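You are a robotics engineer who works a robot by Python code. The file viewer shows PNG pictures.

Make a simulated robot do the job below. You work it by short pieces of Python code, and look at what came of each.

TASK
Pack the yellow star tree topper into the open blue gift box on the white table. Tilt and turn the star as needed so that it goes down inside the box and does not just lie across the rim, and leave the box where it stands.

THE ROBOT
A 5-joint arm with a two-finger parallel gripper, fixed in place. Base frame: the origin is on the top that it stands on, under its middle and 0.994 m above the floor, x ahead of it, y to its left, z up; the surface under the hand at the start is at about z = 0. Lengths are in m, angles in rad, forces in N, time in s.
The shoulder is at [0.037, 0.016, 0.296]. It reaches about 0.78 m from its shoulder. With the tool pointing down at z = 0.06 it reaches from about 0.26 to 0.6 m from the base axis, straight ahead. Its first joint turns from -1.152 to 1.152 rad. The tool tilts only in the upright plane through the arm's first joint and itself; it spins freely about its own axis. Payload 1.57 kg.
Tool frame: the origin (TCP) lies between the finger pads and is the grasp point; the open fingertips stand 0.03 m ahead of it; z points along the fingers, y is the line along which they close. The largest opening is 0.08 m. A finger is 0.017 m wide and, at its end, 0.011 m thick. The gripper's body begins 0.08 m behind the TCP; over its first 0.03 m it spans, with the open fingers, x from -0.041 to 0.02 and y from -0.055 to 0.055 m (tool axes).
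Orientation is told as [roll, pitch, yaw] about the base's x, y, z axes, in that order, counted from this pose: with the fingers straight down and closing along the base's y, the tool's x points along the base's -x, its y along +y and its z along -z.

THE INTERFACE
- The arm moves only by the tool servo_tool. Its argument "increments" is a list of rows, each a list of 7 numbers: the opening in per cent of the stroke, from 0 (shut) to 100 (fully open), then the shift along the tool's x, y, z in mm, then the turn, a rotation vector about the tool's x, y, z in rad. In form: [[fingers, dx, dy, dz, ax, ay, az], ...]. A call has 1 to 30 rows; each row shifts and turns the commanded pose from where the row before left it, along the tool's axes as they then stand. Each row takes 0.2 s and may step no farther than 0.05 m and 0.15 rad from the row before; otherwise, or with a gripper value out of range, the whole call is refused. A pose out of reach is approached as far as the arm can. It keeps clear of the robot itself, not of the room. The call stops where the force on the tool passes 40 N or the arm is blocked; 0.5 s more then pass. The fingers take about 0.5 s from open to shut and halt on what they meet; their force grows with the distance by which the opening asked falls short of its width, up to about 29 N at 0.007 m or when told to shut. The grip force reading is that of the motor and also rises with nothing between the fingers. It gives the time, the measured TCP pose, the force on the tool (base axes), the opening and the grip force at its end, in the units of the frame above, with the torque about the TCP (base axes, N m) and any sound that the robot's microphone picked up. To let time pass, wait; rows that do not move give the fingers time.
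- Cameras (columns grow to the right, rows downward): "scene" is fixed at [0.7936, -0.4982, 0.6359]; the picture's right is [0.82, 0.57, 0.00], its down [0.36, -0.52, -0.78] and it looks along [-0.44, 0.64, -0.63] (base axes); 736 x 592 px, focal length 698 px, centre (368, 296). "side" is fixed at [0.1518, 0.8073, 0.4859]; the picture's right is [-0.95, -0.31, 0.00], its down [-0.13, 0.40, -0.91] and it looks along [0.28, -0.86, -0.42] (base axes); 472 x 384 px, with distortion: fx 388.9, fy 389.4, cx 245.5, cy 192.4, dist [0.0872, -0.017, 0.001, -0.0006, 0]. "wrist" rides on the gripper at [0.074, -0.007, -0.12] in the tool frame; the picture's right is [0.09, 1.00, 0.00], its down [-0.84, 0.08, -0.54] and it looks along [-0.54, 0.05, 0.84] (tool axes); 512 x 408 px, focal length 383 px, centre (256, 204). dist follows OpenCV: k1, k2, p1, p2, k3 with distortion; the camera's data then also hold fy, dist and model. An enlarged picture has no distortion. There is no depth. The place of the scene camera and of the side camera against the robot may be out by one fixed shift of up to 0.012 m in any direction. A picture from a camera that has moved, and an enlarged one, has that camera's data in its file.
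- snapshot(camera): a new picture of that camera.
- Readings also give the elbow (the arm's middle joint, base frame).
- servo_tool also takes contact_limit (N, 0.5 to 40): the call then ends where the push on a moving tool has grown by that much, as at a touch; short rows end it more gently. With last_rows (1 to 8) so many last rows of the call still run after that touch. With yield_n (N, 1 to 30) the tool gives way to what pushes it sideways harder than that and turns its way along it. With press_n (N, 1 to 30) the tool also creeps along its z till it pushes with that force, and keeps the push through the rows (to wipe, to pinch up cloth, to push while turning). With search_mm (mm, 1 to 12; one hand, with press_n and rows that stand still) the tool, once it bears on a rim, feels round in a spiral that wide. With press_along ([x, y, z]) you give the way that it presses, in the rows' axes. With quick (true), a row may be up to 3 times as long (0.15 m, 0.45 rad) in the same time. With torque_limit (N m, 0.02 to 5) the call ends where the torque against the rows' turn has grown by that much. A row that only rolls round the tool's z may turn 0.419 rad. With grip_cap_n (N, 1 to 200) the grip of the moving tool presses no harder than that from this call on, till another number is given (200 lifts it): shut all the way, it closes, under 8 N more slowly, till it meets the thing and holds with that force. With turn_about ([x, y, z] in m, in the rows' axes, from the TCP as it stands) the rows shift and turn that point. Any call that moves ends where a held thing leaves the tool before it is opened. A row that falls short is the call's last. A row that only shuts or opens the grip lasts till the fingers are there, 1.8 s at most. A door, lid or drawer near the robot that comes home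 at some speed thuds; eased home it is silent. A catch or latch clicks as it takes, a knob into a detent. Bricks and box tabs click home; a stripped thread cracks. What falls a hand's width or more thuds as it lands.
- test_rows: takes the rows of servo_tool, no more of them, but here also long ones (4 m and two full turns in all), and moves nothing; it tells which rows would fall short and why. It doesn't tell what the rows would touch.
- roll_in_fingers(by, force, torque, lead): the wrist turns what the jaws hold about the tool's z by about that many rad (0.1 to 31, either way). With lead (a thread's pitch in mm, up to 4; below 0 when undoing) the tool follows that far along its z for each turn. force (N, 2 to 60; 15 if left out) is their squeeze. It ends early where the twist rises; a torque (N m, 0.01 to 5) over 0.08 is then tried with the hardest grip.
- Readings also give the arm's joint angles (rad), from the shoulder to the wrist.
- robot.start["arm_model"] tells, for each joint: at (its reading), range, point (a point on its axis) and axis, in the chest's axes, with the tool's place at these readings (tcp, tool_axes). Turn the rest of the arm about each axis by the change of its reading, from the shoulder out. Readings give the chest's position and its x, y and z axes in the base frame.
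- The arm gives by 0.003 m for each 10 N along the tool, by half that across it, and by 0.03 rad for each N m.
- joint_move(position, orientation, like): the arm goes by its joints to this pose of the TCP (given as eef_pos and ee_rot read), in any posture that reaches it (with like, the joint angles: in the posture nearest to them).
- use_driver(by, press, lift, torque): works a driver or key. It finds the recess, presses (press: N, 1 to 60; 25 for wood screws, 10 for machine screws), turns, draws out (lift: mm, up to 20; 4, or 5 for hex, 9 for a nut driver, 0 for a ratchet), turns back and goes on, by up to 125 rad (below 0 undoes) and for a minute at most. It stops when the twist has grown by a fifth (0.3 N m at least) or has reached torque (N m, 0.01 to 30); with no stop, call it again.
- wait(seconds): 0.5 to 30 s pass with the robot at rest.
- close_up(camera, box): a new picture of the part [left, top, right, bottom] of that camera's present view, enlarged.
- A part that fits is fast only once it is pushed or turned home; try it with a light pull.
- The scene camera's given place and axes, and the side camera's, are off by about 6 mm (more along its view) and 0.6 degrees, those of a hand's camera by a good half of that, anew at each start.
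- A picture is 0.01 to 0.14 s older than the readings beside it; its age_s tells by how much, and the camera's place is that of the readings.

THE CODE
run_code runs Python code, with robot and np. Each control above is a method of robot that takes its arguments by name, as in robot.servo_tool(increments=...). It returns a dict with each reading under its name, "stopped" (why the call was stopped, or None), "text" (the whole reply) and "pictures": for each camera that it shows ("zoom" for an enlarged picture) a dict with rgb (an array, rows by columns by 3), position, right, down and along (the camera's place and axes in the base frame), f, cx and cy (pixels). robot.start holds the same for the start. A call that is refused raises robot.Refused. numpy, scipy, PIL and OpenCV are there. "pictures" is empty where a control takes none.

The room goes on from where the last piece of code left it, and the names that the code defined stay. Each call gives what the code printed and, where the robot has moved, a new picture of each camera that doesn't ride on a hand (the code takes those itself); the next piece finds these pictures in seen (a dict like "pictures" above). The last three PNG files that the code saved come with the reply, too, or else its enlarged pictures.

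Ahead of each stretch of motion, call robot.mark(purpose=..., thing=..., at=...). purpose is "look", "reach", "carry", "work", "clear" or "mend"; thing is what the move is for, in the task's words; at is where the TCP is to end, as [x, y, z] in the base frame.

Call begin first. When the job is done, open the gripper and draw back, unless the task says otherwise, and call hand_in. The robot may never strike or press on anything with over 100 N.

Request:
begin()

```text
The code runs in /workdir/runs/start0.
t: 0.0
eef_pos: [0.3627, 0.1564, 0.3192]
ee_rot: [0.0, -0.001, 0.001]
force: [0.1, -0.4, -0.6]
wrist_torque: [0.0, 0.03, 0.0]
gripper_width: 0.08
grasp_force: 0.1
joint angles: [-0.407, 0.108, 0.0, 1.593, 0.0, 1.438, 0.407]
elbow: [0.083, 0.0348, 0.5469]
chest position: [0.0005, 0.0003, 0.2952]
chest axes: [[1.0, 0.0, 0.0], [0.0, 1.0, 0.0], [0.0, 0.0, 1.0]]
at 0 s; pictures: scene, side
```

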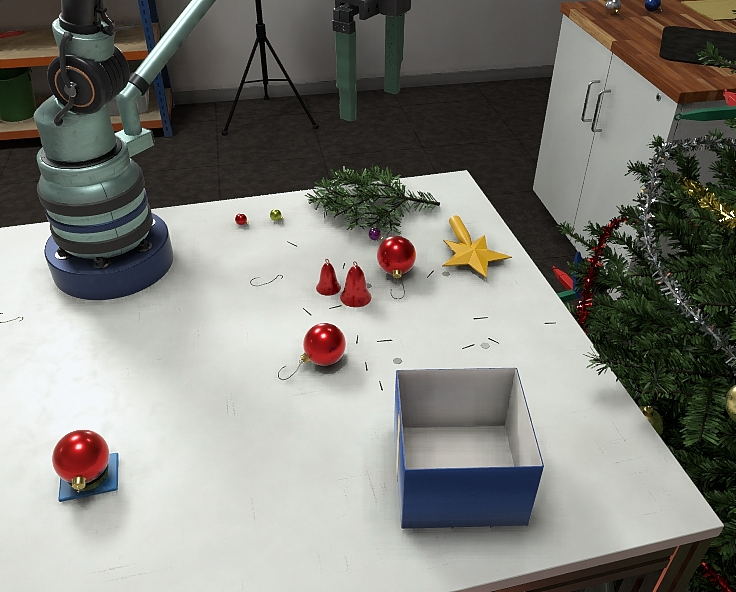

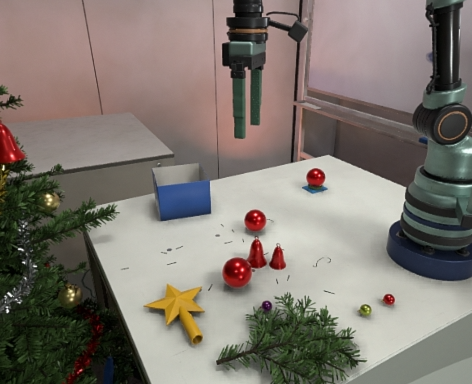

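```python
from PIL import Image
import json
print({k:(v if k not in('pictures',) else list(v)) for k,v in robot.start.items()})
for c,p in robot.start['pictures'].items():
    print(c,{k:v for k,v in p.items() if k!='rgb'})
z1=robot.close_up(camera='scene',box=[425,200,535,290])['pictures']['zoom']
z2=robot.close_up(camera='scene',box=[370,350,570,540])['pictures']['zoom']
z3=robot.close_up(camera='side',box=[130,270,230,355])['pictures']['zoom']
for i,z in enumerate([z1,z2,z3]):
    Image.fromarray(z['rgb']).save(f'z{i}.png'); print(z['rgb'].shape,{k:v for k,v in z.items() if k!='rgb'})
```

```text
{'stopped': None, 'text': 't: 0.0\neef_pos: [0.3627, 0.1564, 0.3192]\nee_rot: [0.0, -0.001, 0.001]\nforce: [0.1, -0.4, -0.6]\nwrist_torque: [0.0, 0.03, 0.0]\ngripper_width: 0.08\ngrasp_force: 0.1\njoint angles: [-0.407, 0.108, 0.0, 1.593, 0.0, 1.438, 0.407]\nelbow: [0.083, 0.0348, 0.5469]\nchest position: [0.0005, 0.0003, 0.2952]\nchest axes: [[1.0, 0.0, 0.0], [0.0, 1.0, 0.0], [0.0, 0.0, 1.0]]', 't': 0.0, 'eef_pos': [0.3627, 0.1564, 0.3192], 'ee_rot': [0.0, -0.001, 0.001], 'force': [0.1, -0.4, -0.6], 'wrist_torque': [0.0, 0.03, 0.0], 'gripper_width': 0.08, 'grasp_force': 0.1, 'joint angles': [-0.407, 0.108, 0.0, 1.593, 0.0, 1.438, 0.407], 'elbow': [0.083, 0.0348, 0.5469], 'chest position': [0.0005, 0.0003, 0.2952], 'chest axes': [[1.0, 0.0, 0.0], [0.0, 1.0, 0.0], [0.0, 0.0, 1.0]], 'pictures': ['scene', 'wrist', 'side'], 'arm_model': {'at': [-0.40719, 0.10891, 0.0, 1.59383, 0.0, 1.43867, 0.40736], 'range': [[-1.11701, 1.11701], [-1.46608, 2.05949], [0.0, 0.0], [0.03491, 2.56563], [0.0, 0.0], [-1.8675, 2.16421], [-3.00197, 3.00197]], 'point': [[0.0, 0.0, -0.106], [0.0367, 0.0158, 0.0], [0.0444, 0.0192, 0.0768], [0.0842, 0.0363, 0.2535], [0.1752, 0.0756, 0.2644], [0.3623, 0.1563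, 0.2374], [0.3623, 0.1563, 0.1774]], 'axis': [[0.0, 0.0, -1.0], [-0.3961, 0.9182, 0.0], [0.0, 0.0, 0.0], [-0.3961, 0.9182, 0.0], [0.0, 0.0, 0.0], [-0.3961, 0.9182, 0.0], [0.0001, 0.0001, -1.0]], 'slides': [False, False, False, False, False, False, False], 'tcp': [0.3624, 0.1563, 0.0224], 'tool_axes': [[-1.0, 0.0001, -0.0001], [0.0001, 1.0, 0.0001], [0.0001, 0.0001, -1.0]]}}
scene {'position': array([ 0.7936, -0.4982,  0.6359]), 'right': array([0.8243, 0.5662, 0.    ]), 'down': array([ 0.3561, -0.5184, -0.7774]), 'along': array([-0.4402,  0.6408, -0.629 ]), 'f': 697.6, 'cx': 368.0, 'cy': 296.0, 'age_s': 0.126}
wrist {'position': array([0.2871, 0.1498, 0.4393]), 'right': array([-0.0898,  0.996 ,  0.    ]), 'down': array([0.836 , 0.0753, 0.5435]), 'along': array([ 0.5413,  0.0488, -0.8394]), 'f': 383.3, 'cx': 256.0, 'cy': 204.0, 'age_s': 0.121}
side {'position': array([0.1518, 0.8073, 0.4859]), 'right': array([-0.9523, -0.3051,  0.    ]), 'down': array([-0.1281,  0.3997, -0.9077]), 'along': array([ 0.2769, -0.8644, -0.4197]), 'f': 388.9, 'cx': 245.5, 'cy': 192.4, 'fy': 389.4, 'dist': array([ 0.0872, -0.017 ,  0.001 , -0.0006,  0.    ]), 'model': 'radial', 'age_s': 0.132}
(592, 736, 3) {'position': array([ 0.7936, -0.4982,  0.6359]), 'right': array([0.8243, 0.5662, 0.    ]), 'down': array([ 0.3561, -0.5184, -0.7774]), 'along': array([-0.4402,  0.6408, -0.629 ]), 'f': 4588.4, 'cx': -368.7, 'cy': 631.5, 'age_s': 0.126}
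(592, 736, 3) {'position': array([ 0.7936, -0.4982,  0.6359]), 'right': array([0.8243, 0.5662, 0.    ]), 'down': array([ 0.3561, -0.5184, -0.7774]), 'along': array([-0.4402,  0.6408, -0.629 ]), 'f': 2173.5, 'cx': 50.2, 'cy': -168.3, 'age_s': 0.126}
(383, 472, 3) {'position': array([0.1518, 0.8073, 0.4859]), 'right': array([-0.9523, -0.3051,  0.    ]), 'down': array([-0.1281,  0.3997, -0.9077]), 'along': array([ 0.2769, -0.8644, -0.4197]), 'f': 1788.0, 'cx': 533.5, 'cy': -352.4, 'age_s': 0.132}
at 0 s; pictures: z0.png, z1.png, z2.png
```

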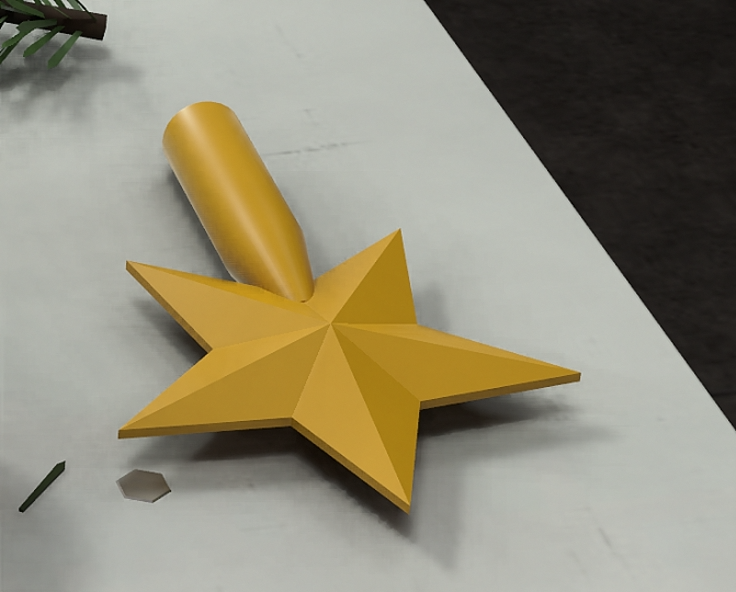

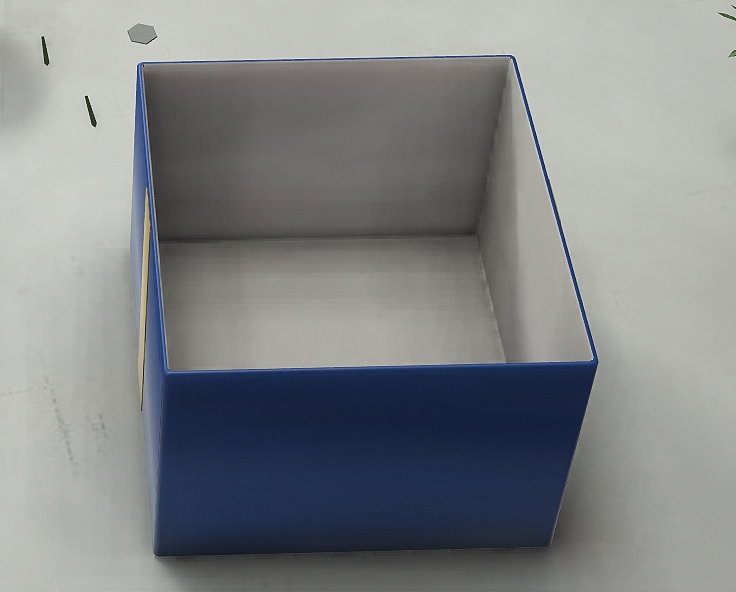

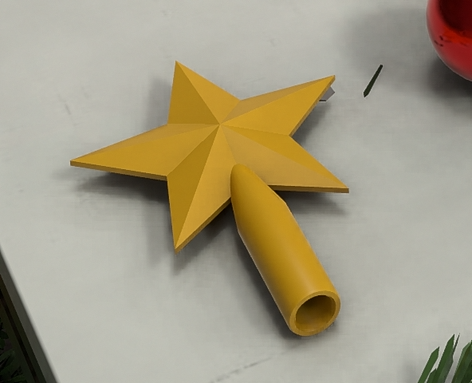

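```python
z4=robot.close_up(camera='side',box=[140,152,226,228])['pictures']['zoom']
w0=robot.snapshot(camera='wrist')['pictures']['wrist']
Image.fromarray(z4['rgb']).resize((944,768),Image.LANCZOS).save('a.png')
Image.fromarray(w0['rgb']).resize((1024,816),Image.LANCZOS).save('b.png')
print(z4['rgb'].shape,{k:v for k,v in z4.items() if k!='rgb'})
```

```text
(383, 472, 3) {'position': array([0.1518, 0.8073, 0.4859]), 'right': array([-0.9523, -0.3051,  0.    ]), 'down': array([-0.1281,  0.3997, -0.9077]), 'along': array([ 0.2769, -0.8644, -0.4197]), 'f': 1963.0, 'cx': 549.4, 'cy': 203.4, 'age_s': 0.132}
at 0 s; pictures: a.png, b.png
```

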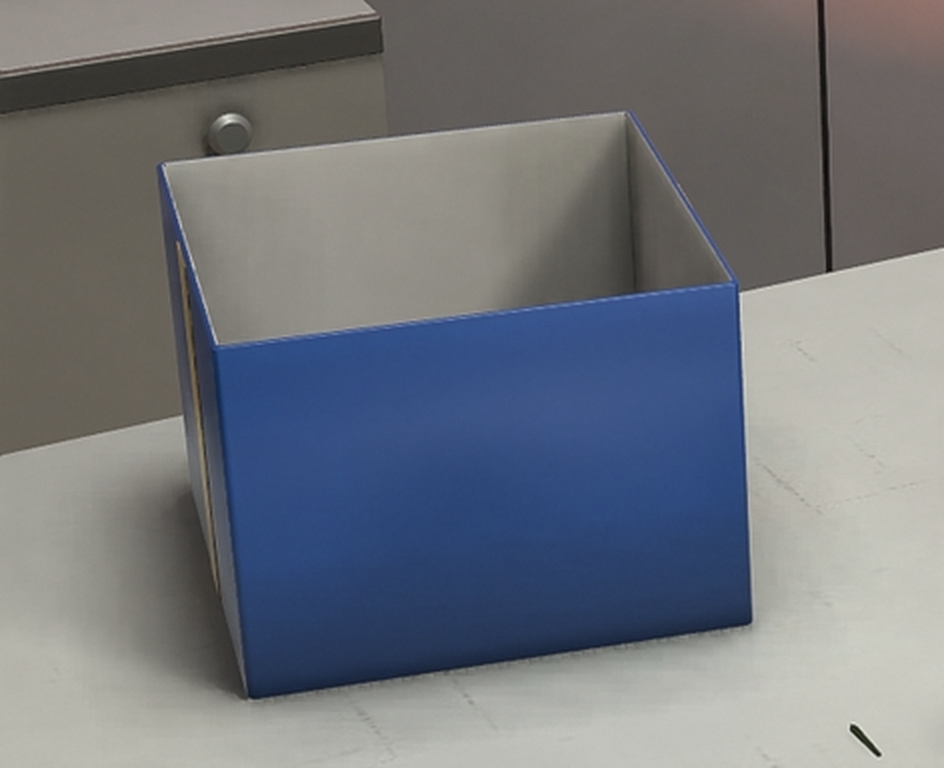

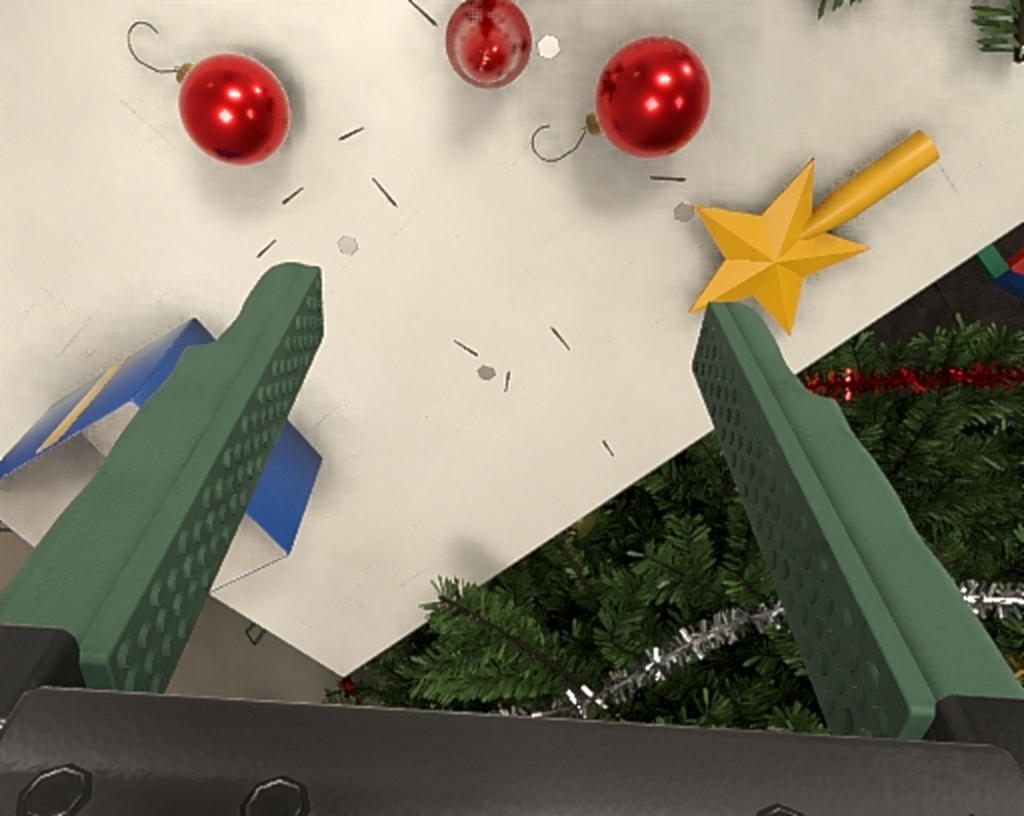

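```python
z5=robot.close_up(camera='wrist',box=[335,55,480,175])['pictures']['zoom']
Image.fromarray(z5['rgb']).resize((1024,816),Image.LANCZOS).save('a.png')
print(z5['rgb'].shape,{k:v for k,v in z5.items() if k!='rgb'})
def ray(c,u,v):
    d=np.array(c['along'])+np.array(c['right'])*(u-c['cx'])/c['f']+np.array(c['down'])*(v-c['cy'])/c.get('fy',c['f'])
    return np.array(c['position']),d/np.linalg.norm(d)
def onz(c,u,v,z=0):
    o,d=ray(c,u,v); return o+d*(z-o[2])/d[2]
def tri(*obs):
    A=np.zeros((3,3));b=np.zeros(3);rs=[ray(*o) for o in obs]
    for o,d in rs:
        M=np.eye(3)-np.outer(d,d);A+=M;b+=M@o
    p=np.linalg.solve(A,b)
    return p,[float(np.round(np.linalg.norm(np.cross(p-o,d)),4)) for o,d in rs]
def proj(c,p):
    q=np.array(p)-c['position'];z=q@c['along']
    return np.array([c['cx']+c['f']*(q@c['right'])/z,c['cy']+c.get('fy',c['f'])*(q@c['down'])/z]).T
np.set_printoptions(precision=4,suppress=True)
S={'ctr':((330,323),(219,125)),'top':((409,508),(177,61)),'A':((580,374),(71,162)),'B':((400,230),(175,249)),'C':((127,262),(348,189)),'D':((119,432),(335,75))}
for k,(a,b) in S.items(): print(k,tri((z1,*a),(z3,*b)))
B={'b1':((138,63),(738/2,283/2)),'b2':((514,56),(216/2,347/2)),'b3':((598,362),(160/2,163/2)),'b4':((165,374),(630/2,111/2))}
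for k,(a,b) in B.items(): print(k,tri((z2,*a),(z4,*b)))
print(onz(z2,155,556),onz(z2,551,546),onz(z4,250/2,698/2),onz(z4,752/2,623/2))
```

```text
(408, 512, 3) {'position': array([0.2871, 0.1498, 0.4393]), 'right': array([-0.0898,  0.996 ,  0.    ]), 'down': array([0.836 , 0.0753, 0.5435]), 'along': array([ 0.5413,  0.0488, -0.8394]), 'f': 1303.1, 'cx': -259.1, 'cy': 506.6, 'age_s': 0.121}
ctr (array([0.4361, 0.3136, 0.0226]), [0.003, 0.003])
top (array([0.4779, 0.2723, 0.0129]), [0.0024, 0.0024])
A (array([0.4872, 0.3409, 0.013 ]), [0.0024, 0.0024])
B (array([0.426 , 0.3703, 0.0133]), [0.0028, 0.0028])
C (array([0.3786, 0.3212, 0.0129]), [0.003, 0.003])
D (array([0.4109, 0.2601, 0.013 ]), [0.0027, 0.0027])
b1 (array([ 0.5162, -0.0372,  0.0975]), [0.0019, 0.0019])
b2 (array([0.622 , 0.04  , 0.0976]), [0.0013, 0.0013])
b3 (array([ 0.6987, -0.0654,  0.0974]), [0.001, 0.001])
b4 (array([ 0.5935, -0.1432,  0.0971]), [0.0015, 0.0015])
[ 0.5918 -0.1435  0.    ] [ 0.6978 -0.0662 -0.    ] [0.624  0.0403 0.    ] [ 0.518  -0.0363  0.    ]
at 0 s; pictures: a.png
```

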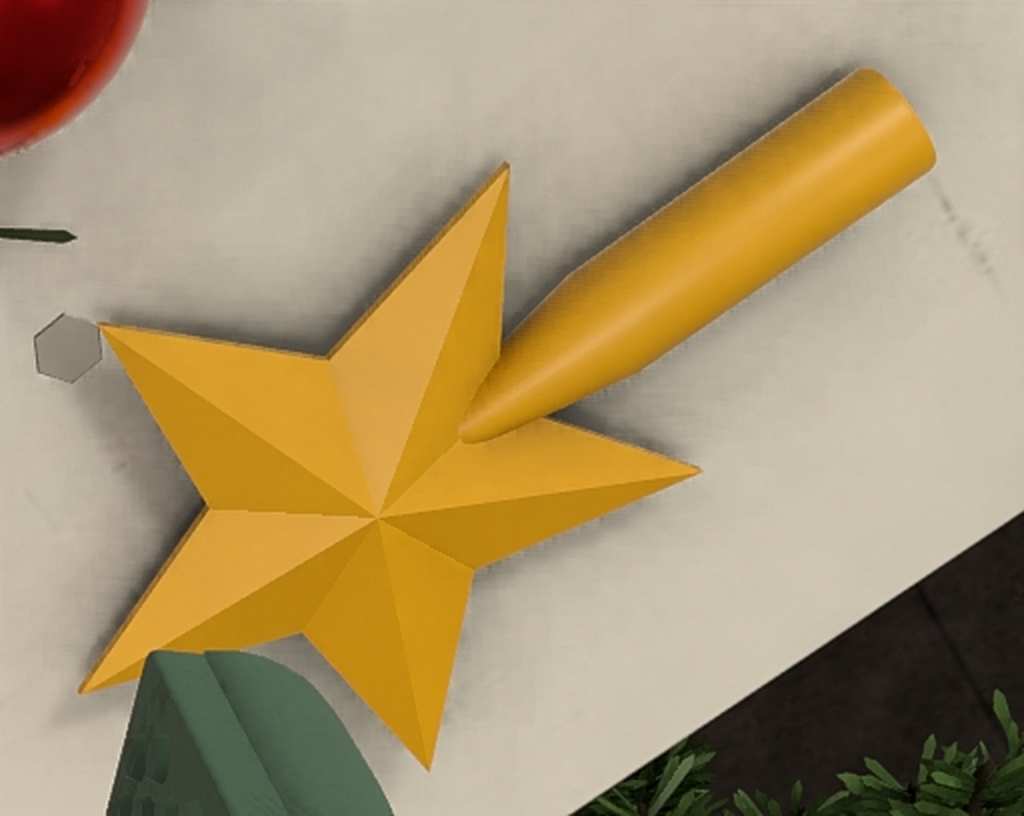

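```python
W={'ctr':(378,517),'top':(80,692),'A':(429,771),'B':(702,471),'C':(508,165),'D':(100,326)}
P={}
for k,(a,b) in S.items():
    w=np.array(W[k])/2
    P[k]=tri((z1,*a),(z3,*b),(z5,*w))[0]
    zz=0.0226 if k=='ctr' else 0.013
    print(k,tri((z1,*a),(z3,*b),(z5,*w)),onz(z5,*w,zz),onz(z1,*a,zz),onz(z3,*b,zz))
for zz in (0.0115,):
    print('end side',onz(z3,315,314,zz),onz(z3,290,322,zz),onz(z3,340,303,zz))
    e1=onz(z5,860/2,68/2,zz);e2=onz(z5,936/2,165/2,zz);print(e1,e2,np.linalg.norm(e1-e2),(e1+e2)/2)
    m1=onz(z5,570/2,273/2,zz);m2=onz(z5,642/2,369/2,zz);print(m1,m2,np.linalg.norm(m1-m2),(m1+m2)/2)
    c=onz(z5,378/2,517/2,0.0226)
    print(np.linalg.norm(((e1+e2)/2-c)[:2]),np.linalg.norm(((m1+m2)/2-c)[:2]))
    c=onz(z3,219,125,0.0226);print(np.linalg.norm((onz(z3,315,314,zz)-c)[:2]))
for uv in [(329,359),(208,510),(303,632),(474,571)]:
    p=onz(z5,uv[0]/2,uv[1]/2,0.013);print(p,np.linalg.norm((p-onz(z5,378/2,517/2,0.0226))[:2]))
```

```text
ctr (array([0.4378, 0.3139, 0.0239]), [0.0049, 0.0017, 0.004]) [0.4423 0.3164 0.0226] [0.4335 0.312  0.0226] [0.4389 0.3146 0.0226]
top (array([0.4792, 0.2733, 0.0143]), [0.0043, 0.001, 0.0038]) [0.4835 0.2759 0.013 ] [0.476  0.2708 0.013 ] [0.4802 0.2731 0.013 ]
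A (array([0.4889, 0.3409, 0.0143]), [0.0042, 0.0015, 0.0037]) [0.4936 0.3432 0.013 ] [0.4853 0.3392 0.013 ] [0.4896 0.3416 0.013 ]
B (array([0.428 , 0.3705, 0.0146]), [0.0048, 0.0016, 0.0041]) [0.4327 0.3733 0.013 ] [0.4235 0.369  0.013 ] [0.4289 0.3711 0.013 ]
C (array([0.3806, 0.3218, 0.0141]), [0.0052, 0.0015, 0.0045]) [0.3852 0.3245 0.013 ] [0.3759 0.3197 0.013 ] [0.3812 0.3227 0.013 ]
D (array([0.4125, 0.2617, 0.0144]), [0.0051, 0.0009, 0.0046]) [0.4171 0.2648 0.013 ] [0.4084 0.259  0.013 ] [0.4133 0.2614 0.013 ]
end side [0.3681 0.3829 0.0115] [0.3748 0.3889 0.0115] [0.3618 0.3755 0.0115]
[0.3658 0.3761 0.0115] [0.3793 0.394  0.0115] 0.022464540722165492 [0.3726 0.385  0.0115]
[0.4018 0.3406 0.0115] [0.4166 0.3579 0.0115] 0.022712066404550636 [0.4092 0.3492 0.0115]
0.0978628909061892 0.04668109958677129
0.09833591030656405
[0.4191 0.3043 0.013 ] 0.02615267599429846
[0.4473 0.2906 0.013 ] 0.02631702145149476
[0.4684 0.3129 0.013 ] 0.026263928248812258
[0.4542 0.3398 0.013 ] 0.02625618103159022
at 0 s; pictures: none, as the robot has not moved
```

```python
from scipy.spatial.transform import Rotation as Rot
R0=np.diag([-1.,1,-1])
def Rof(r): return Rot.from_euler('xyz',r['ee_rot']).as_matrix()@R0
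def Rz(a): return Rot.from_euler('z',a).as_matrix()
def Ry(a): return Rot.from_euler('y',a).as_matrix()
def Rtool(p,tilt,spin):
    # tilt>0: fingers lean outward; spin = last joint
    az=np.arctan2(p[1],p[0]); return Rz(az)@Ry(-tilt)@R0@Rz(spin)
def state(r):
    p=np.array(r['eef_pos']);R=Rof(r);az=np.arctan2(p[1],p[0])
    z=Rz(-az)@R[:,2];t=np.arctan2(z[0],-z[2]);M=(Rz(az)@Ry(-t)@R0).T@R
    return np.r_[p,t,np.arctan2(M[1,0],M[0,0])]
def rows_of(r,states,grips):
    p=np.array(r['eef_pos']);R=Rof(r);out=[]
    grips=np.broadcast_to(grips,len(states))
    for s,g in zip(states,grips):
        R2=Rtool(s[:3],s[3],s[4])
        out.append([float(g),*(R.T@(s[:3]-p)*1000).tolist(),*Rot.from_matrix(R.T@R2).as_rotvec().tolist()]);p=s[:3];R=R2
    return out
def ease(n,a=0.25):
    t=(np.arange(n)+.5)/n;v=np.minimum(1,np.minimum(t,1-t)/a);v=np.sin(v*np.pi/2);return np.cumsum(v)/v.sum()
def chk(rows):
    a=np.array(rows);print(len(a),'rows max',np.linalg.norm(a[:,1:4],axis=1).max(),np.linalg.norm(a[:,4:],axis=1).max())
# star model, u toward top tip
pts=[[0.058*np.cos(k*2*np.pi/5),0.058*np.sin(k*2*np.pi/5),w] for k in range(5) for w in(-.0013,.0013)]
pts+=[[-0.098,0.0113*np.cos(a),0.0113*np.sin(a)] for a in np.linspace(0,2*np.pi,24,endpoint=False)]+[[0,0,.0113],[0,0,-.0113]]
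pts=np.array(pts)
for t in range(0,50,5):
    o=[]
    for y in(45,42,38,30):
        q=pts@(Rz(np.radians(y))@Ry(np.radians(t))).T;o.append(np.ptp(q,axis=0)[:2].max())
    print(t,np.array(o),np.ptp(q[:,2]).round(4))
za=robot.close_up(camera='scene',box=[490,420,590,500])['pictures']['zoom']
Image.fromarray(za['rgb']).save('a.png')
r=robot.start
ctr=np.array([0.4395,0.3147]);ang=np.radians(-44.5);u=np.array([np.cos(ang),np.sin(ang)])
g=ctr-0.060*u
s0=state(r);s1=np.r_[g,0.085,0,np.arctan2(g[1],g[0])-(ang+np.pi)]
print(s0,s1)
e=ease(22);st=[s0+(s1-s0)*x for x in e]
for s,x in zip(st,e): s[2]=s0[2]+(s1[2]-s0[2])*x**1.7
rows=rows_of(r,st,100+(55-100)*e);chk(rows)
print(robot.test_rows(increments=rows)['text'])
```

```text
0 [0.129  0.1306 0.1323 0.1407] 0.0226
5 [0.1287 0.1304 0.132  0.1404] 0.0311
10 [0.128  0.1296 0.1312 0.1391] 0.0395
15 [0.1267 0.1282 0.1298 0.1369] 0.0525
20 [0.1248 0.1262 0.1277 0.1339] 0.0652
25 [0.1223 0.1237 0.1251 0.1299] 0.0773
30 [0.1194 0.1206 0.1218 0.125 ] 0.0889
35 [0.1159 0.117  0.118  0.1193] 0.0998
40 [0.1119 0.1128 0.1136 0.1137] 0.1099
45 [0.1074 0.1081 0.1086 0.1083] 0.1192
[0.3627 0.1564 0.3192 0.0009 0.4061] [ 0.3967  0.3568  0.085   0.     -1.6325]
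22 rows max 22.071813849349688 0.13448737525390891
every row is in reach
at 0 s; pictures: scene, side, a.png
```

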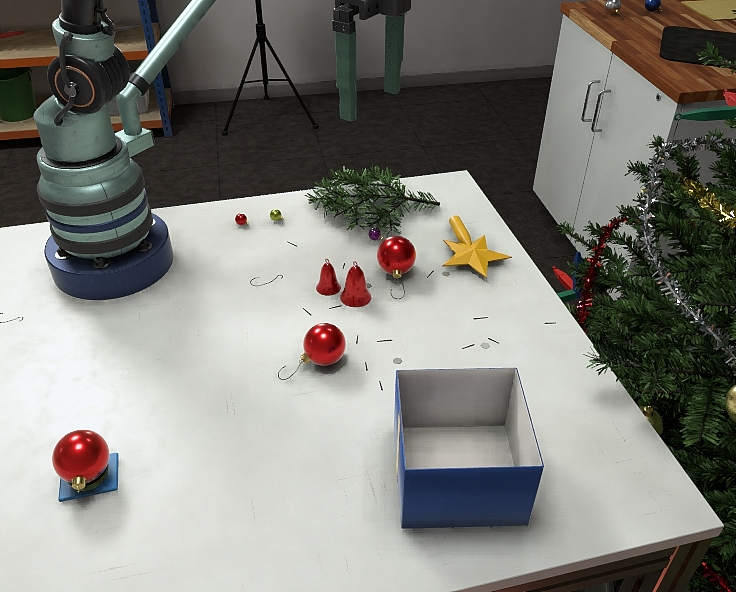

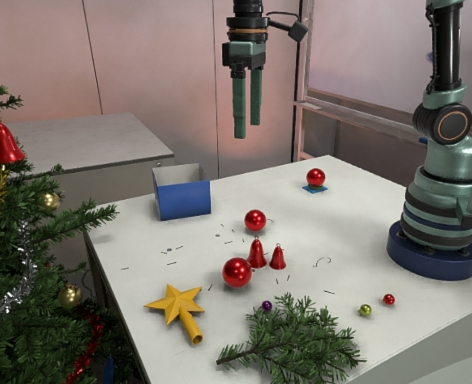

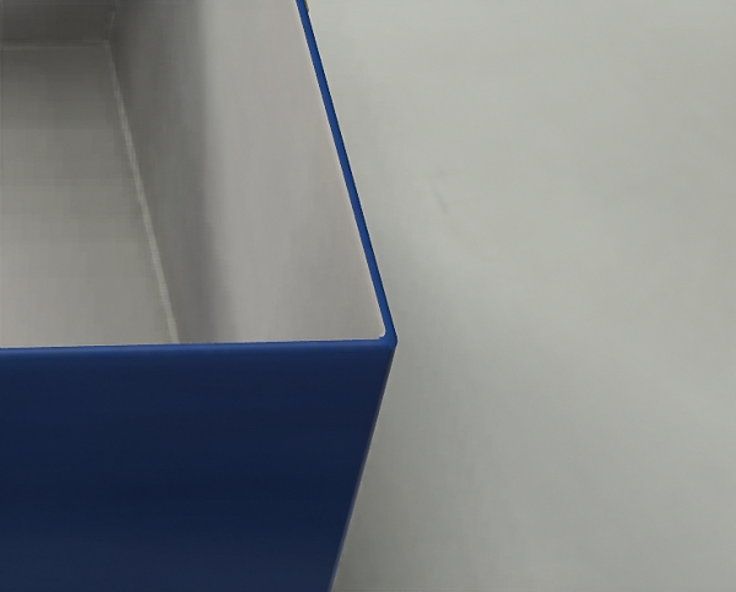

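```python
zf0=robot.close_up(camera='scene',box=[310,30,430,130])['pictures']['zoom']
zg0=robot.close_up(camera='side',box=[205,85,285,150])['pictures']['zoom']
robot.mark(purpose='reach',thing='yellow star tree topper',at=[float(g[0]),float(g[1]),0.033])
r=robot.servo_tool(increments=rows);print(r['text']);print(state(r)-s1)
r1=r
w1=robot.snapshot(camera='wrist')['pictures']['wrist']
Image.fromarray(w1['rgb']).resize((1024,816),Image.LANCZOS).save('a.png')
zs1=robot.close_up(camera='scene',box=[400,160,540,290])['pictures']['zoom']
zd1=robot.close_up(camera='side',box=[130,255,240,355])['pictures']['zoom']
Image.fromarray(zs1['rgb']).save('b.png');Image.fromarray(zd1['rgb']).resize((944,766),Image.LANCZOS).save('c.png')
```

```text
t: 4.9
eef_pos: [0.3971, 0.3567, 0.084]
ee_rot: [0.004, 0.001, 2.362]
force: [-0.9, 0.0, -0.8]
wrist_torque: [-0.01, -0.04, -0.01]
gripper_width: 0.0453
grasp_force: 0.1
joint angles: [-0.733, 0.932, 0.0, 1.166, 0.0, 1.049, -1.63]
elbow: [0.194, 0.1768, 0.4297]
joints allow a turn about the tool's z of: [4.538, -1.222]
chest position: [0.0005, 0.0003, 0.2952]
chest axes: [[1.0, 0.0, 0.0], [0.0, 1.0, 0.0], [0.0, 0.0, 1.0]]
[ 0.0004 -0.0001 -0.001  -0.0039  0.0024]
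at 5 s; pictures: scene, side, a.png, b.png, c.png
```

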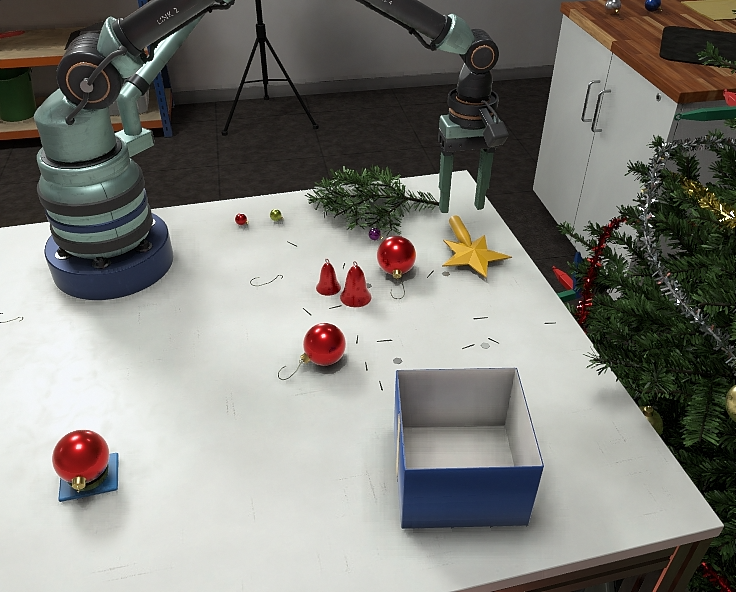

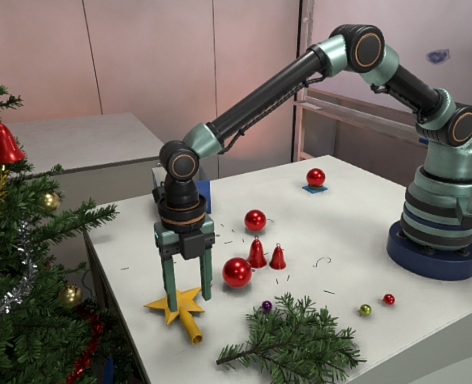

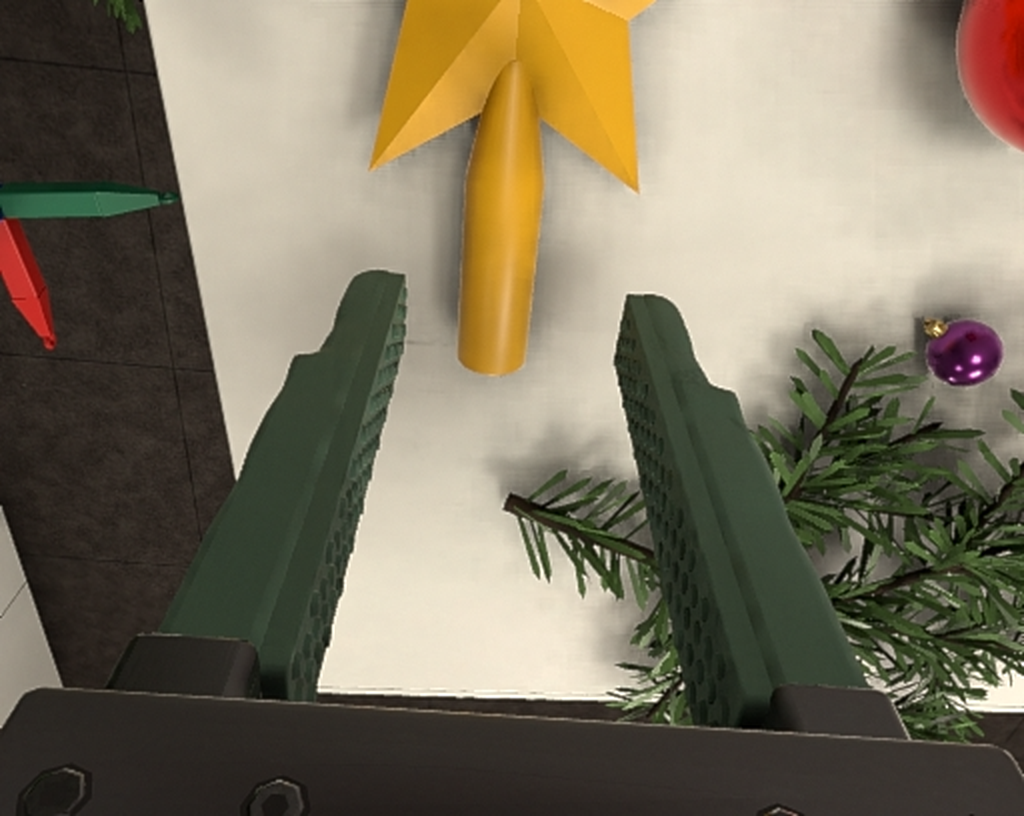

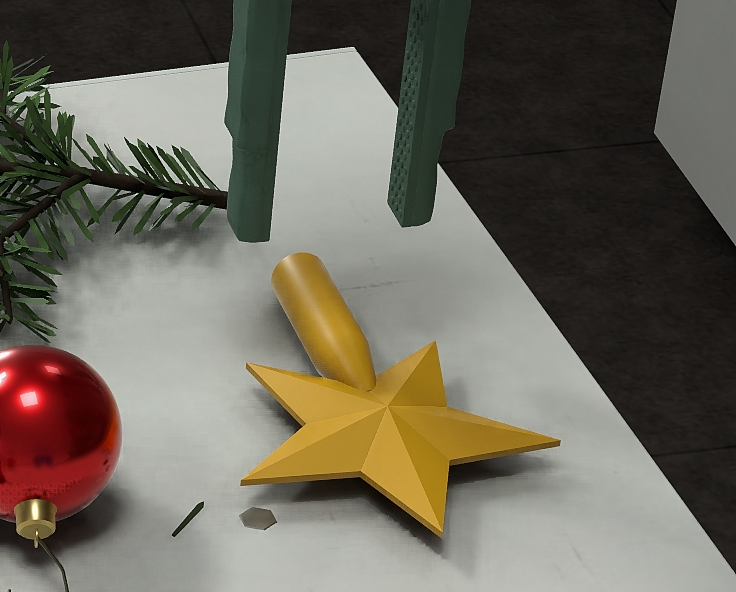

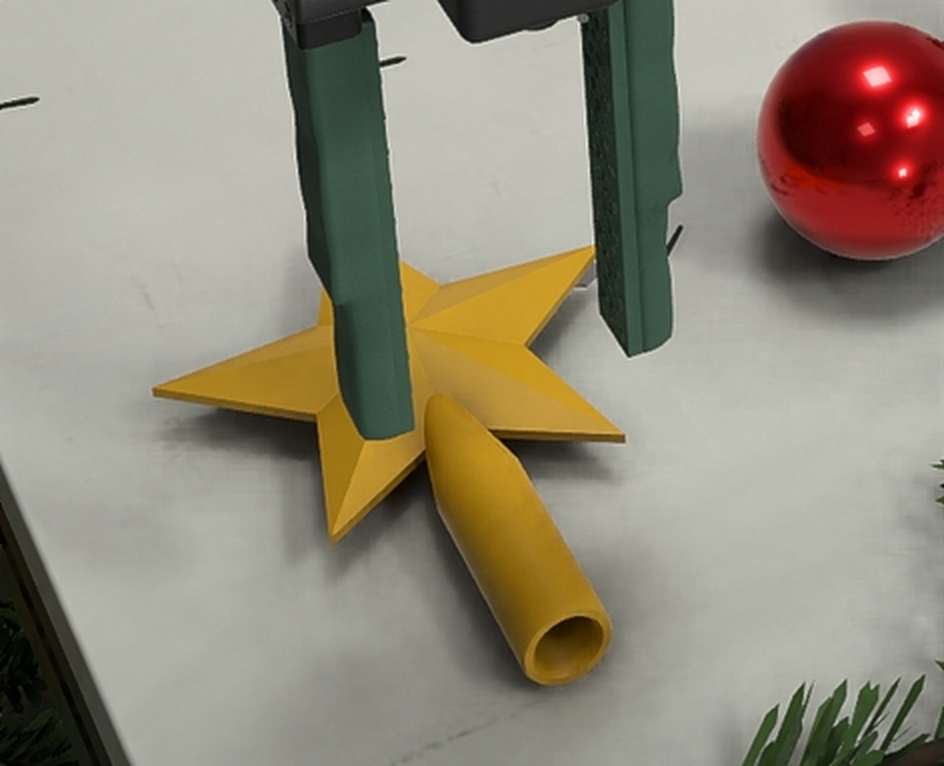

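```python
def T(r,p): return Rof(r).T@(np.array(p)-r['eef_pos'])
def Wd(r,q): return np.array(q)@Rof(r).T+r['eef_pos']
for n,uv,z in [('B',(370,170),.0126),('C',(638,193),.0126),('m1',(466,184),.0113),('m2',(543,190),.0113),('e1',(458,355),.0113),('e2',(525,361),.0113)]:
    p=onz(w1,uv[0]/2,uv[1]/2,z);print(n,p,T(r,p))
h=r['gripper_width']/2
for q in [(.0085,-h,.03),(.0085,h,.03),(-.0085,-h,.03),(-.0085,h,.03)]:
    print(q,proj(w1,Wd(r,q))*2,proj(zs1,Wd(r,q)),proj(zd1,Wd(r,q))*2)
for q in [(.0085,-.04,.03),(.0085,.04,.03),(-.0085,-.04,.03),(-.0085,.04,.03)]:
    print(q,proj(w0,Wd(robot.start,q))*2,proj(zf0,Wd(robot.start,q)),proj(zg0,Wd(robot.start,q))*2)
print(T(r,tri((zs1,388,204),(zd1,414/2,429/2))[0]), T(r,tri((zs1,270,240),(zd1,600/2,314/2))[0]))
for k,(a,b) in S.items(): print(k,T(r,tri((z1,*a),(z3,*b))[0]))
Image.fromarray(zf0['rgb']).save('b.png');Image.fromarray(zg0['rgb']).resize((944,766),Image.LANCZOS).save('c.png')
```

```text
B [0.4353 0.3721 0.0126] [ 0.0163 -0.038   0.0713]
C [0.388  0.3237 0.0126] [0.0166 0.0296 0.0715]
m1 [0.4172 0.3562 0.0113] [ 0.0145 -0.0141  0.0727]
m2 [0.4036 0.3421 0.0113] [0.0148 0.0056 0.0727]
e1 [0.3815 0.3906 0.0113] [-0.035  -0.0134  0.0726]
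e2 [0.3677 0.3769 0.0113] [-0.0352  0.006   0.0727]
(0.0085, -0.02265, 0.03) [413.1742 269.1362] [433.1517 240.7026] [366.0777 384.3063]
(0.0085, 0.02265, 0.03) [625.9439 287.5052] [305.4139 253.7127] [568.6919 317.689 ]
(-0.0085, -0.02265, 0.03) [411.4602 340.551 ] [417.6314 214.8456] [391.8598 434.2728]
(-0.0085, 0.02265, 0.03) [612.9376 357.0107] [291.3181 227.5411] [598.0307 364.759 ]
(0.0085, -0.04, 0.03) [324.527  274.7142] [283.5978 520.7995] [589.9651 490.7126]
(0.0085, 0.04, 0.03) [700.0768 305.5865] [505.9955 383.8444] [433.8231 631.2099]
(-0.0085, -0.04, 0.03) [327.854  346.0877] [355.4999 542.135 ] [488.7115 482.0225]
(-0.0085, 0.04, 0.03) [683.4725 373.7421] [575.5136 402.6839] [323.2264 620.6439]
[-0.0129 -0.0161  0.0277] [0.0027 0.0308 0.0275]
ctr [0.058  0.0031 0.0614]
top [0.1168 0.0029 0.0712]
A [ 0.0751 -0.0524  0.0709]
B [ 0.0109 -0.0303  0.0706]
C [0.0117 0.038  0.0713]
D [0.0776 0.0587 0.0713]
at 5 s; pictures: b.png, c.png
```

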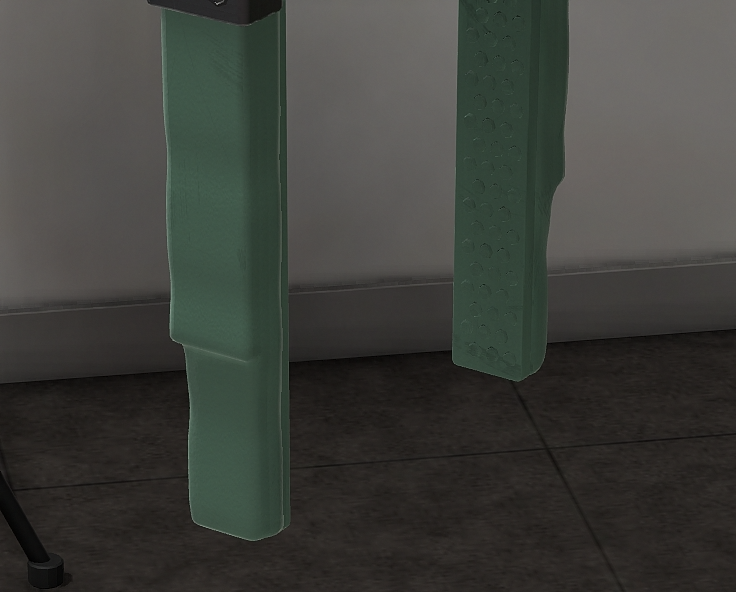

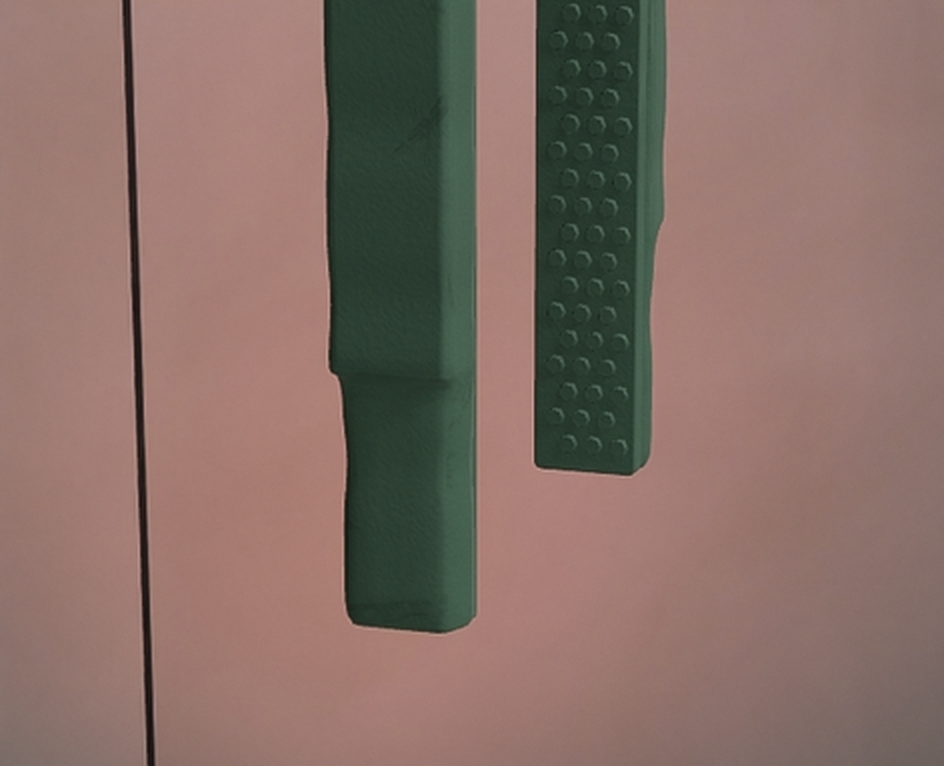

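```python
from scipy.optimize import least_squares
for rr,w in((robot.start,w0),(r1,w1)): print(T(rr,w['position']),Rof(rr).T@w['right'],Rof(rr).T@w['along'])
def corr(c,x):
    M=np.array([c['right'],c['down'],c['along']]).T;M2=M@Rot.from_rotvec(x[3:]).as_matrix()
    d=dict(c);d['position']=np.array(c['position'])+M@x[:3];d['right'],d['down'],d['along']=M2.T;return d
poses=[robot.start,r1]
# finger obs: cam idx, pic, pose idx, sx, sy, uv
F=[(0,zf0,0,1,1,(452,366)),(0,zf0,0,-1,1,(521,382)),(0,zf0,0,-1,-1,(290,524)),
(1,zg0,0,-1,-1,(267,234)),(1,zg0,0,1,-1,(317,238)),(1,zg0,0,1,1,(238,308)),
(2,w0,0,1,-1,(160,133.5)),(2,w0,0,1,1,(354.5,151)),(2,w0,0,-1,1,(346.5,184)),(2,w0,0,-1,-1,(161.5,168)),
(0,zs1,1,-1,-1,(388,204)),(0,zs1,1,1,-1,(403,227)),(0,zs1,1,1,1,(270,240)),
(1,zd1,1,-1,-1,(207,214.5)),(1,zd1,1,1,1,(300,157)),(1,zd1,1,-1,1,(314.5,178.5)),
(2,w1,1,1,-1,(202.5,137.5)),(2,w1,1,1,1,(313.5,147.5)),(2,w1,1,-1,1,(307,180.5)),(2,w1,1,-1,-1,(202,171.5))]
O={k:[(0,z1,a),(1,z3,b),(2,z5,np.array(W[k])/2)] for k,(a,b) in S.items()}
O['B'].append((2,w1,(185,85)));O['C'].append((2,w1,(319,96.5)))
for k,(a,b) in B.items(): O[k]=[(0,z2,a),(1,z4,b)]
O['b2'].append((2,w0,(289/2,555/2)))
def solve():
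    keys=list(O);n=len(poses)
    def res(x):
        cs=x[:18].reshape(3,6);dp=x[18:18+3*n].reshape(n,3);dh=x[18+3*n];X=x[19+3*n:].reshape(-1,3);o=[]
        for i,s in enumerate((1,1,.55)): o+=list(cs[i,:3]/(.006*s))+list(cs[i,3:]/(.008*s))
        o+=list(dp.ravel()/.0008)+[dh/.001]
        def e(ci,pic,p,uv,sig):
            c=corr(pic,cs[ci]);return list((proj(c,p)-uv)/c['f']*((p-c['position'])@c['along'])/sig)
        for ci,pic,pi,sx,sy,uv in F:
            rr=poses[pi];o+=e(ci,pic,Wd(rr,(sx*.0083,sy*(rr['gripper_width']/2+dh),.03))+dp[pi],uv,.0005)
        for k,p in zip(keys,X):
            for ci,pic,uv in O[k]: o+=e(ci,pic,p,uv,.0005 if ci<2 else .0009)
        o.append((X[keys.index('ctr')][2]-.0226)/.002)
        return np.array(o)
    x0=np.r_[np.zeros(19+3*n),np.concatenate([tri(*[(p,*uv) for _,p,uv in O[k]])[0] for k in keys])]
    s=least_squares(res,x0,x_scale=1e-3);x=s.x
    print('rms',np.sqrt(np.mean(s.fun**2)),'max',abs(s.fun).max());print(x[:18].reshape(3,6),x[18:19+3*n])
    return x[:18].reshape(3,6),dict(zip(keys,x[19+3*n:].reshape(-1,3)))
cs,X=solve()
for k in X: print(k,X[k],T(r,X[k]))
print(onz(corr(z2,cs[0]),155,556),onz(corr(z2,cs[0]),551,546),onz(corr(z4,cs[1]),250/2,698/2),onz(corr(z4,cs[1]),752/2,623/2))
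```

```text
[ 0.0755 -0.0065 -0.1202] [ 0.0888  0.9961 -0.0001] [-0.5405  0.0483  0.8399]
[ 0.0731 -0.0077 -0.1214] [0.0921 0.9957 0.0002] [-0.5404  0.0498  0.8399]
rms 0.4427414157147754 max 1.9303358127491375
[[ 0.0072  0.0007  0.0053 -0.0015  0.0045  0.0007]
 [-0.0039  0.0025  0.0012  0.0005 -0.0029  0.001 ]
 [-0.0001 -0.0001  0.0011 -0.0031 -0.0005 -0.003 ]] [-0.001   0.0002 -0.     -0.0005  0.0015  0.0005  0.0009]
ctr [0.4443 0.3167 0.0208] [ 0.0616 -0.005   0.0632]
top [0.4859 0.2757 0.0113] [ 0.12   -0.0051  0.0728]
A [0.4955 0.3437 0.0111] [ 0.079  -0.0602  0.0727]
B [0.4344 0.3733 0.0113] [ 0.0147 -0.0383  0.0726]
C [0.3869 0.3246 0.011 ] [0.0152 0.0297 0.0732]
D [0.4189 0.2641 0.0114] [0.0805 0.0503 0.0729]
b1 [ 0.5234 -0.0323  0.0961] [ 0.3633  0.1879 -0.011 ]
b2 [0.6291 0.044  0.0964] [ 0.3849  0.0594 -0.0118]
b3 [ 0.7054 -0.0612  0.0965] [ 0.513   0.0805 -0.0117]
b4 [ 0.6003 -0.138   0.0961] [ 0.4923  0.209  -0.0108]
[ 0.6002 -0.138   0.    ] [ 0.7057 -0.0614  0.    ] [0.6287 0.0455 0.    ] [ 0.5231 -0.0306  0.    ]
at 5 s; pictures: none, as the robot has not moved
```

```python
s0=state(r);p=Wd(r,(0.003,-0.004,0));p[2]=0.0325
ang=np.arctan2(*(X['top']-(X['B']+X['C'])/2)[[1,0]]);print(np.degrees(ang))
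s1=np.r_[p,0,np.arctan2(p[1],p[0])-(ang+np.pi)]
rows=rows_of(r,[s0+(s1-s0)*x for x in ease(7,.4)],55);chk(rows)
robot.mark(purpose='reach',thing='yellow star tree topper',at=p.tolist())
r=robot.servo_tool(increments=rows);print(r['text']);print(state(r)-s1)
if r['stopped'] is None and np.linalg.norm(r['force'])<4:
    r=robot.servo_tool(increments=[[0,0,0,0,0,0,0]],grip_cap_n=20);print(r['text'])
r2=r
w2=robot.snapshot(camera='wrist')['pictures']['wrist']
Image.fromarray(w2['rgb']).resize((1024,816),Image.LANCZOS).save('a.png')
zs2=robot.close_up(camera='scene',box=[400,160,540,290])['pictures']['zoom']
zd2=robot.close_up(camera='side',box=[130,255,240,355])['pictures']['zoom']
Image.fromarray(zs2['rgb']).save('b.png');Image.fromarray(zd2['rgb']).resize((944,766),Image.LANCZOS).save('c.png')
```

```text
-44.23567518286025
7 rows max 10.313986176758274 0.0016950355236180093
t: 6.6
eef_pos: [0.402, 0.3575, 0.0325]
ee_rot: [-0.006, 0.0, 2.37]
force: [0.2, 1.1, -0.3]
wrist_torque: [0.0, 0.02, 0.03]
gripper_width: 0.0453
grasp_force: 0.0
joint angles: [-0.728, 1.052, 0.0, 1.134, 0.0, 0.951, -1.642]
elbow: [0.2062, 0.1824, 0.4039]
joints allow a turn about the tool's z of: [4.538, -1.222]
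chest position: [0.0005, 0.0003, 0.2952]
chest axes: [[1.0, 0.0, 0.0], [0.0, 1.0, 0.0], [0.0, 0.0, 1.0]]
[-0.      0.0001  0.      0.006  -0.0003]
t: 8.2
eef_pos: [0.4021, 0.3576, 0.0325]
ee_rot: [-0.006, 0.0, 2.37]
force: [-0.4, 0.7, -0.4]
mean force: [-0.01, 0.17, 0.13]
wrist_torque: [0.01, 0.01, 0.0]
gripper_width: 0.0003
grasp_force: 9.8
joint angles: [-0.728, 1.052, 0.0, 1.134, 0.0, 0.951, -1.642]
elbow: [0.2062, 0.1824, 0.4039]
joints allow a turn about the tool's z of: [4.538, -1.222]
chest position: [0.0005, 0.0003, 0.2952]
chest axes: [[1.0, 0.0, 0.0], [0.0, 1.0, 0.0], [0.0, 0.0, 1.0]]
at 8 s; pictures: scene, side, a.png, b.png, c.png
```

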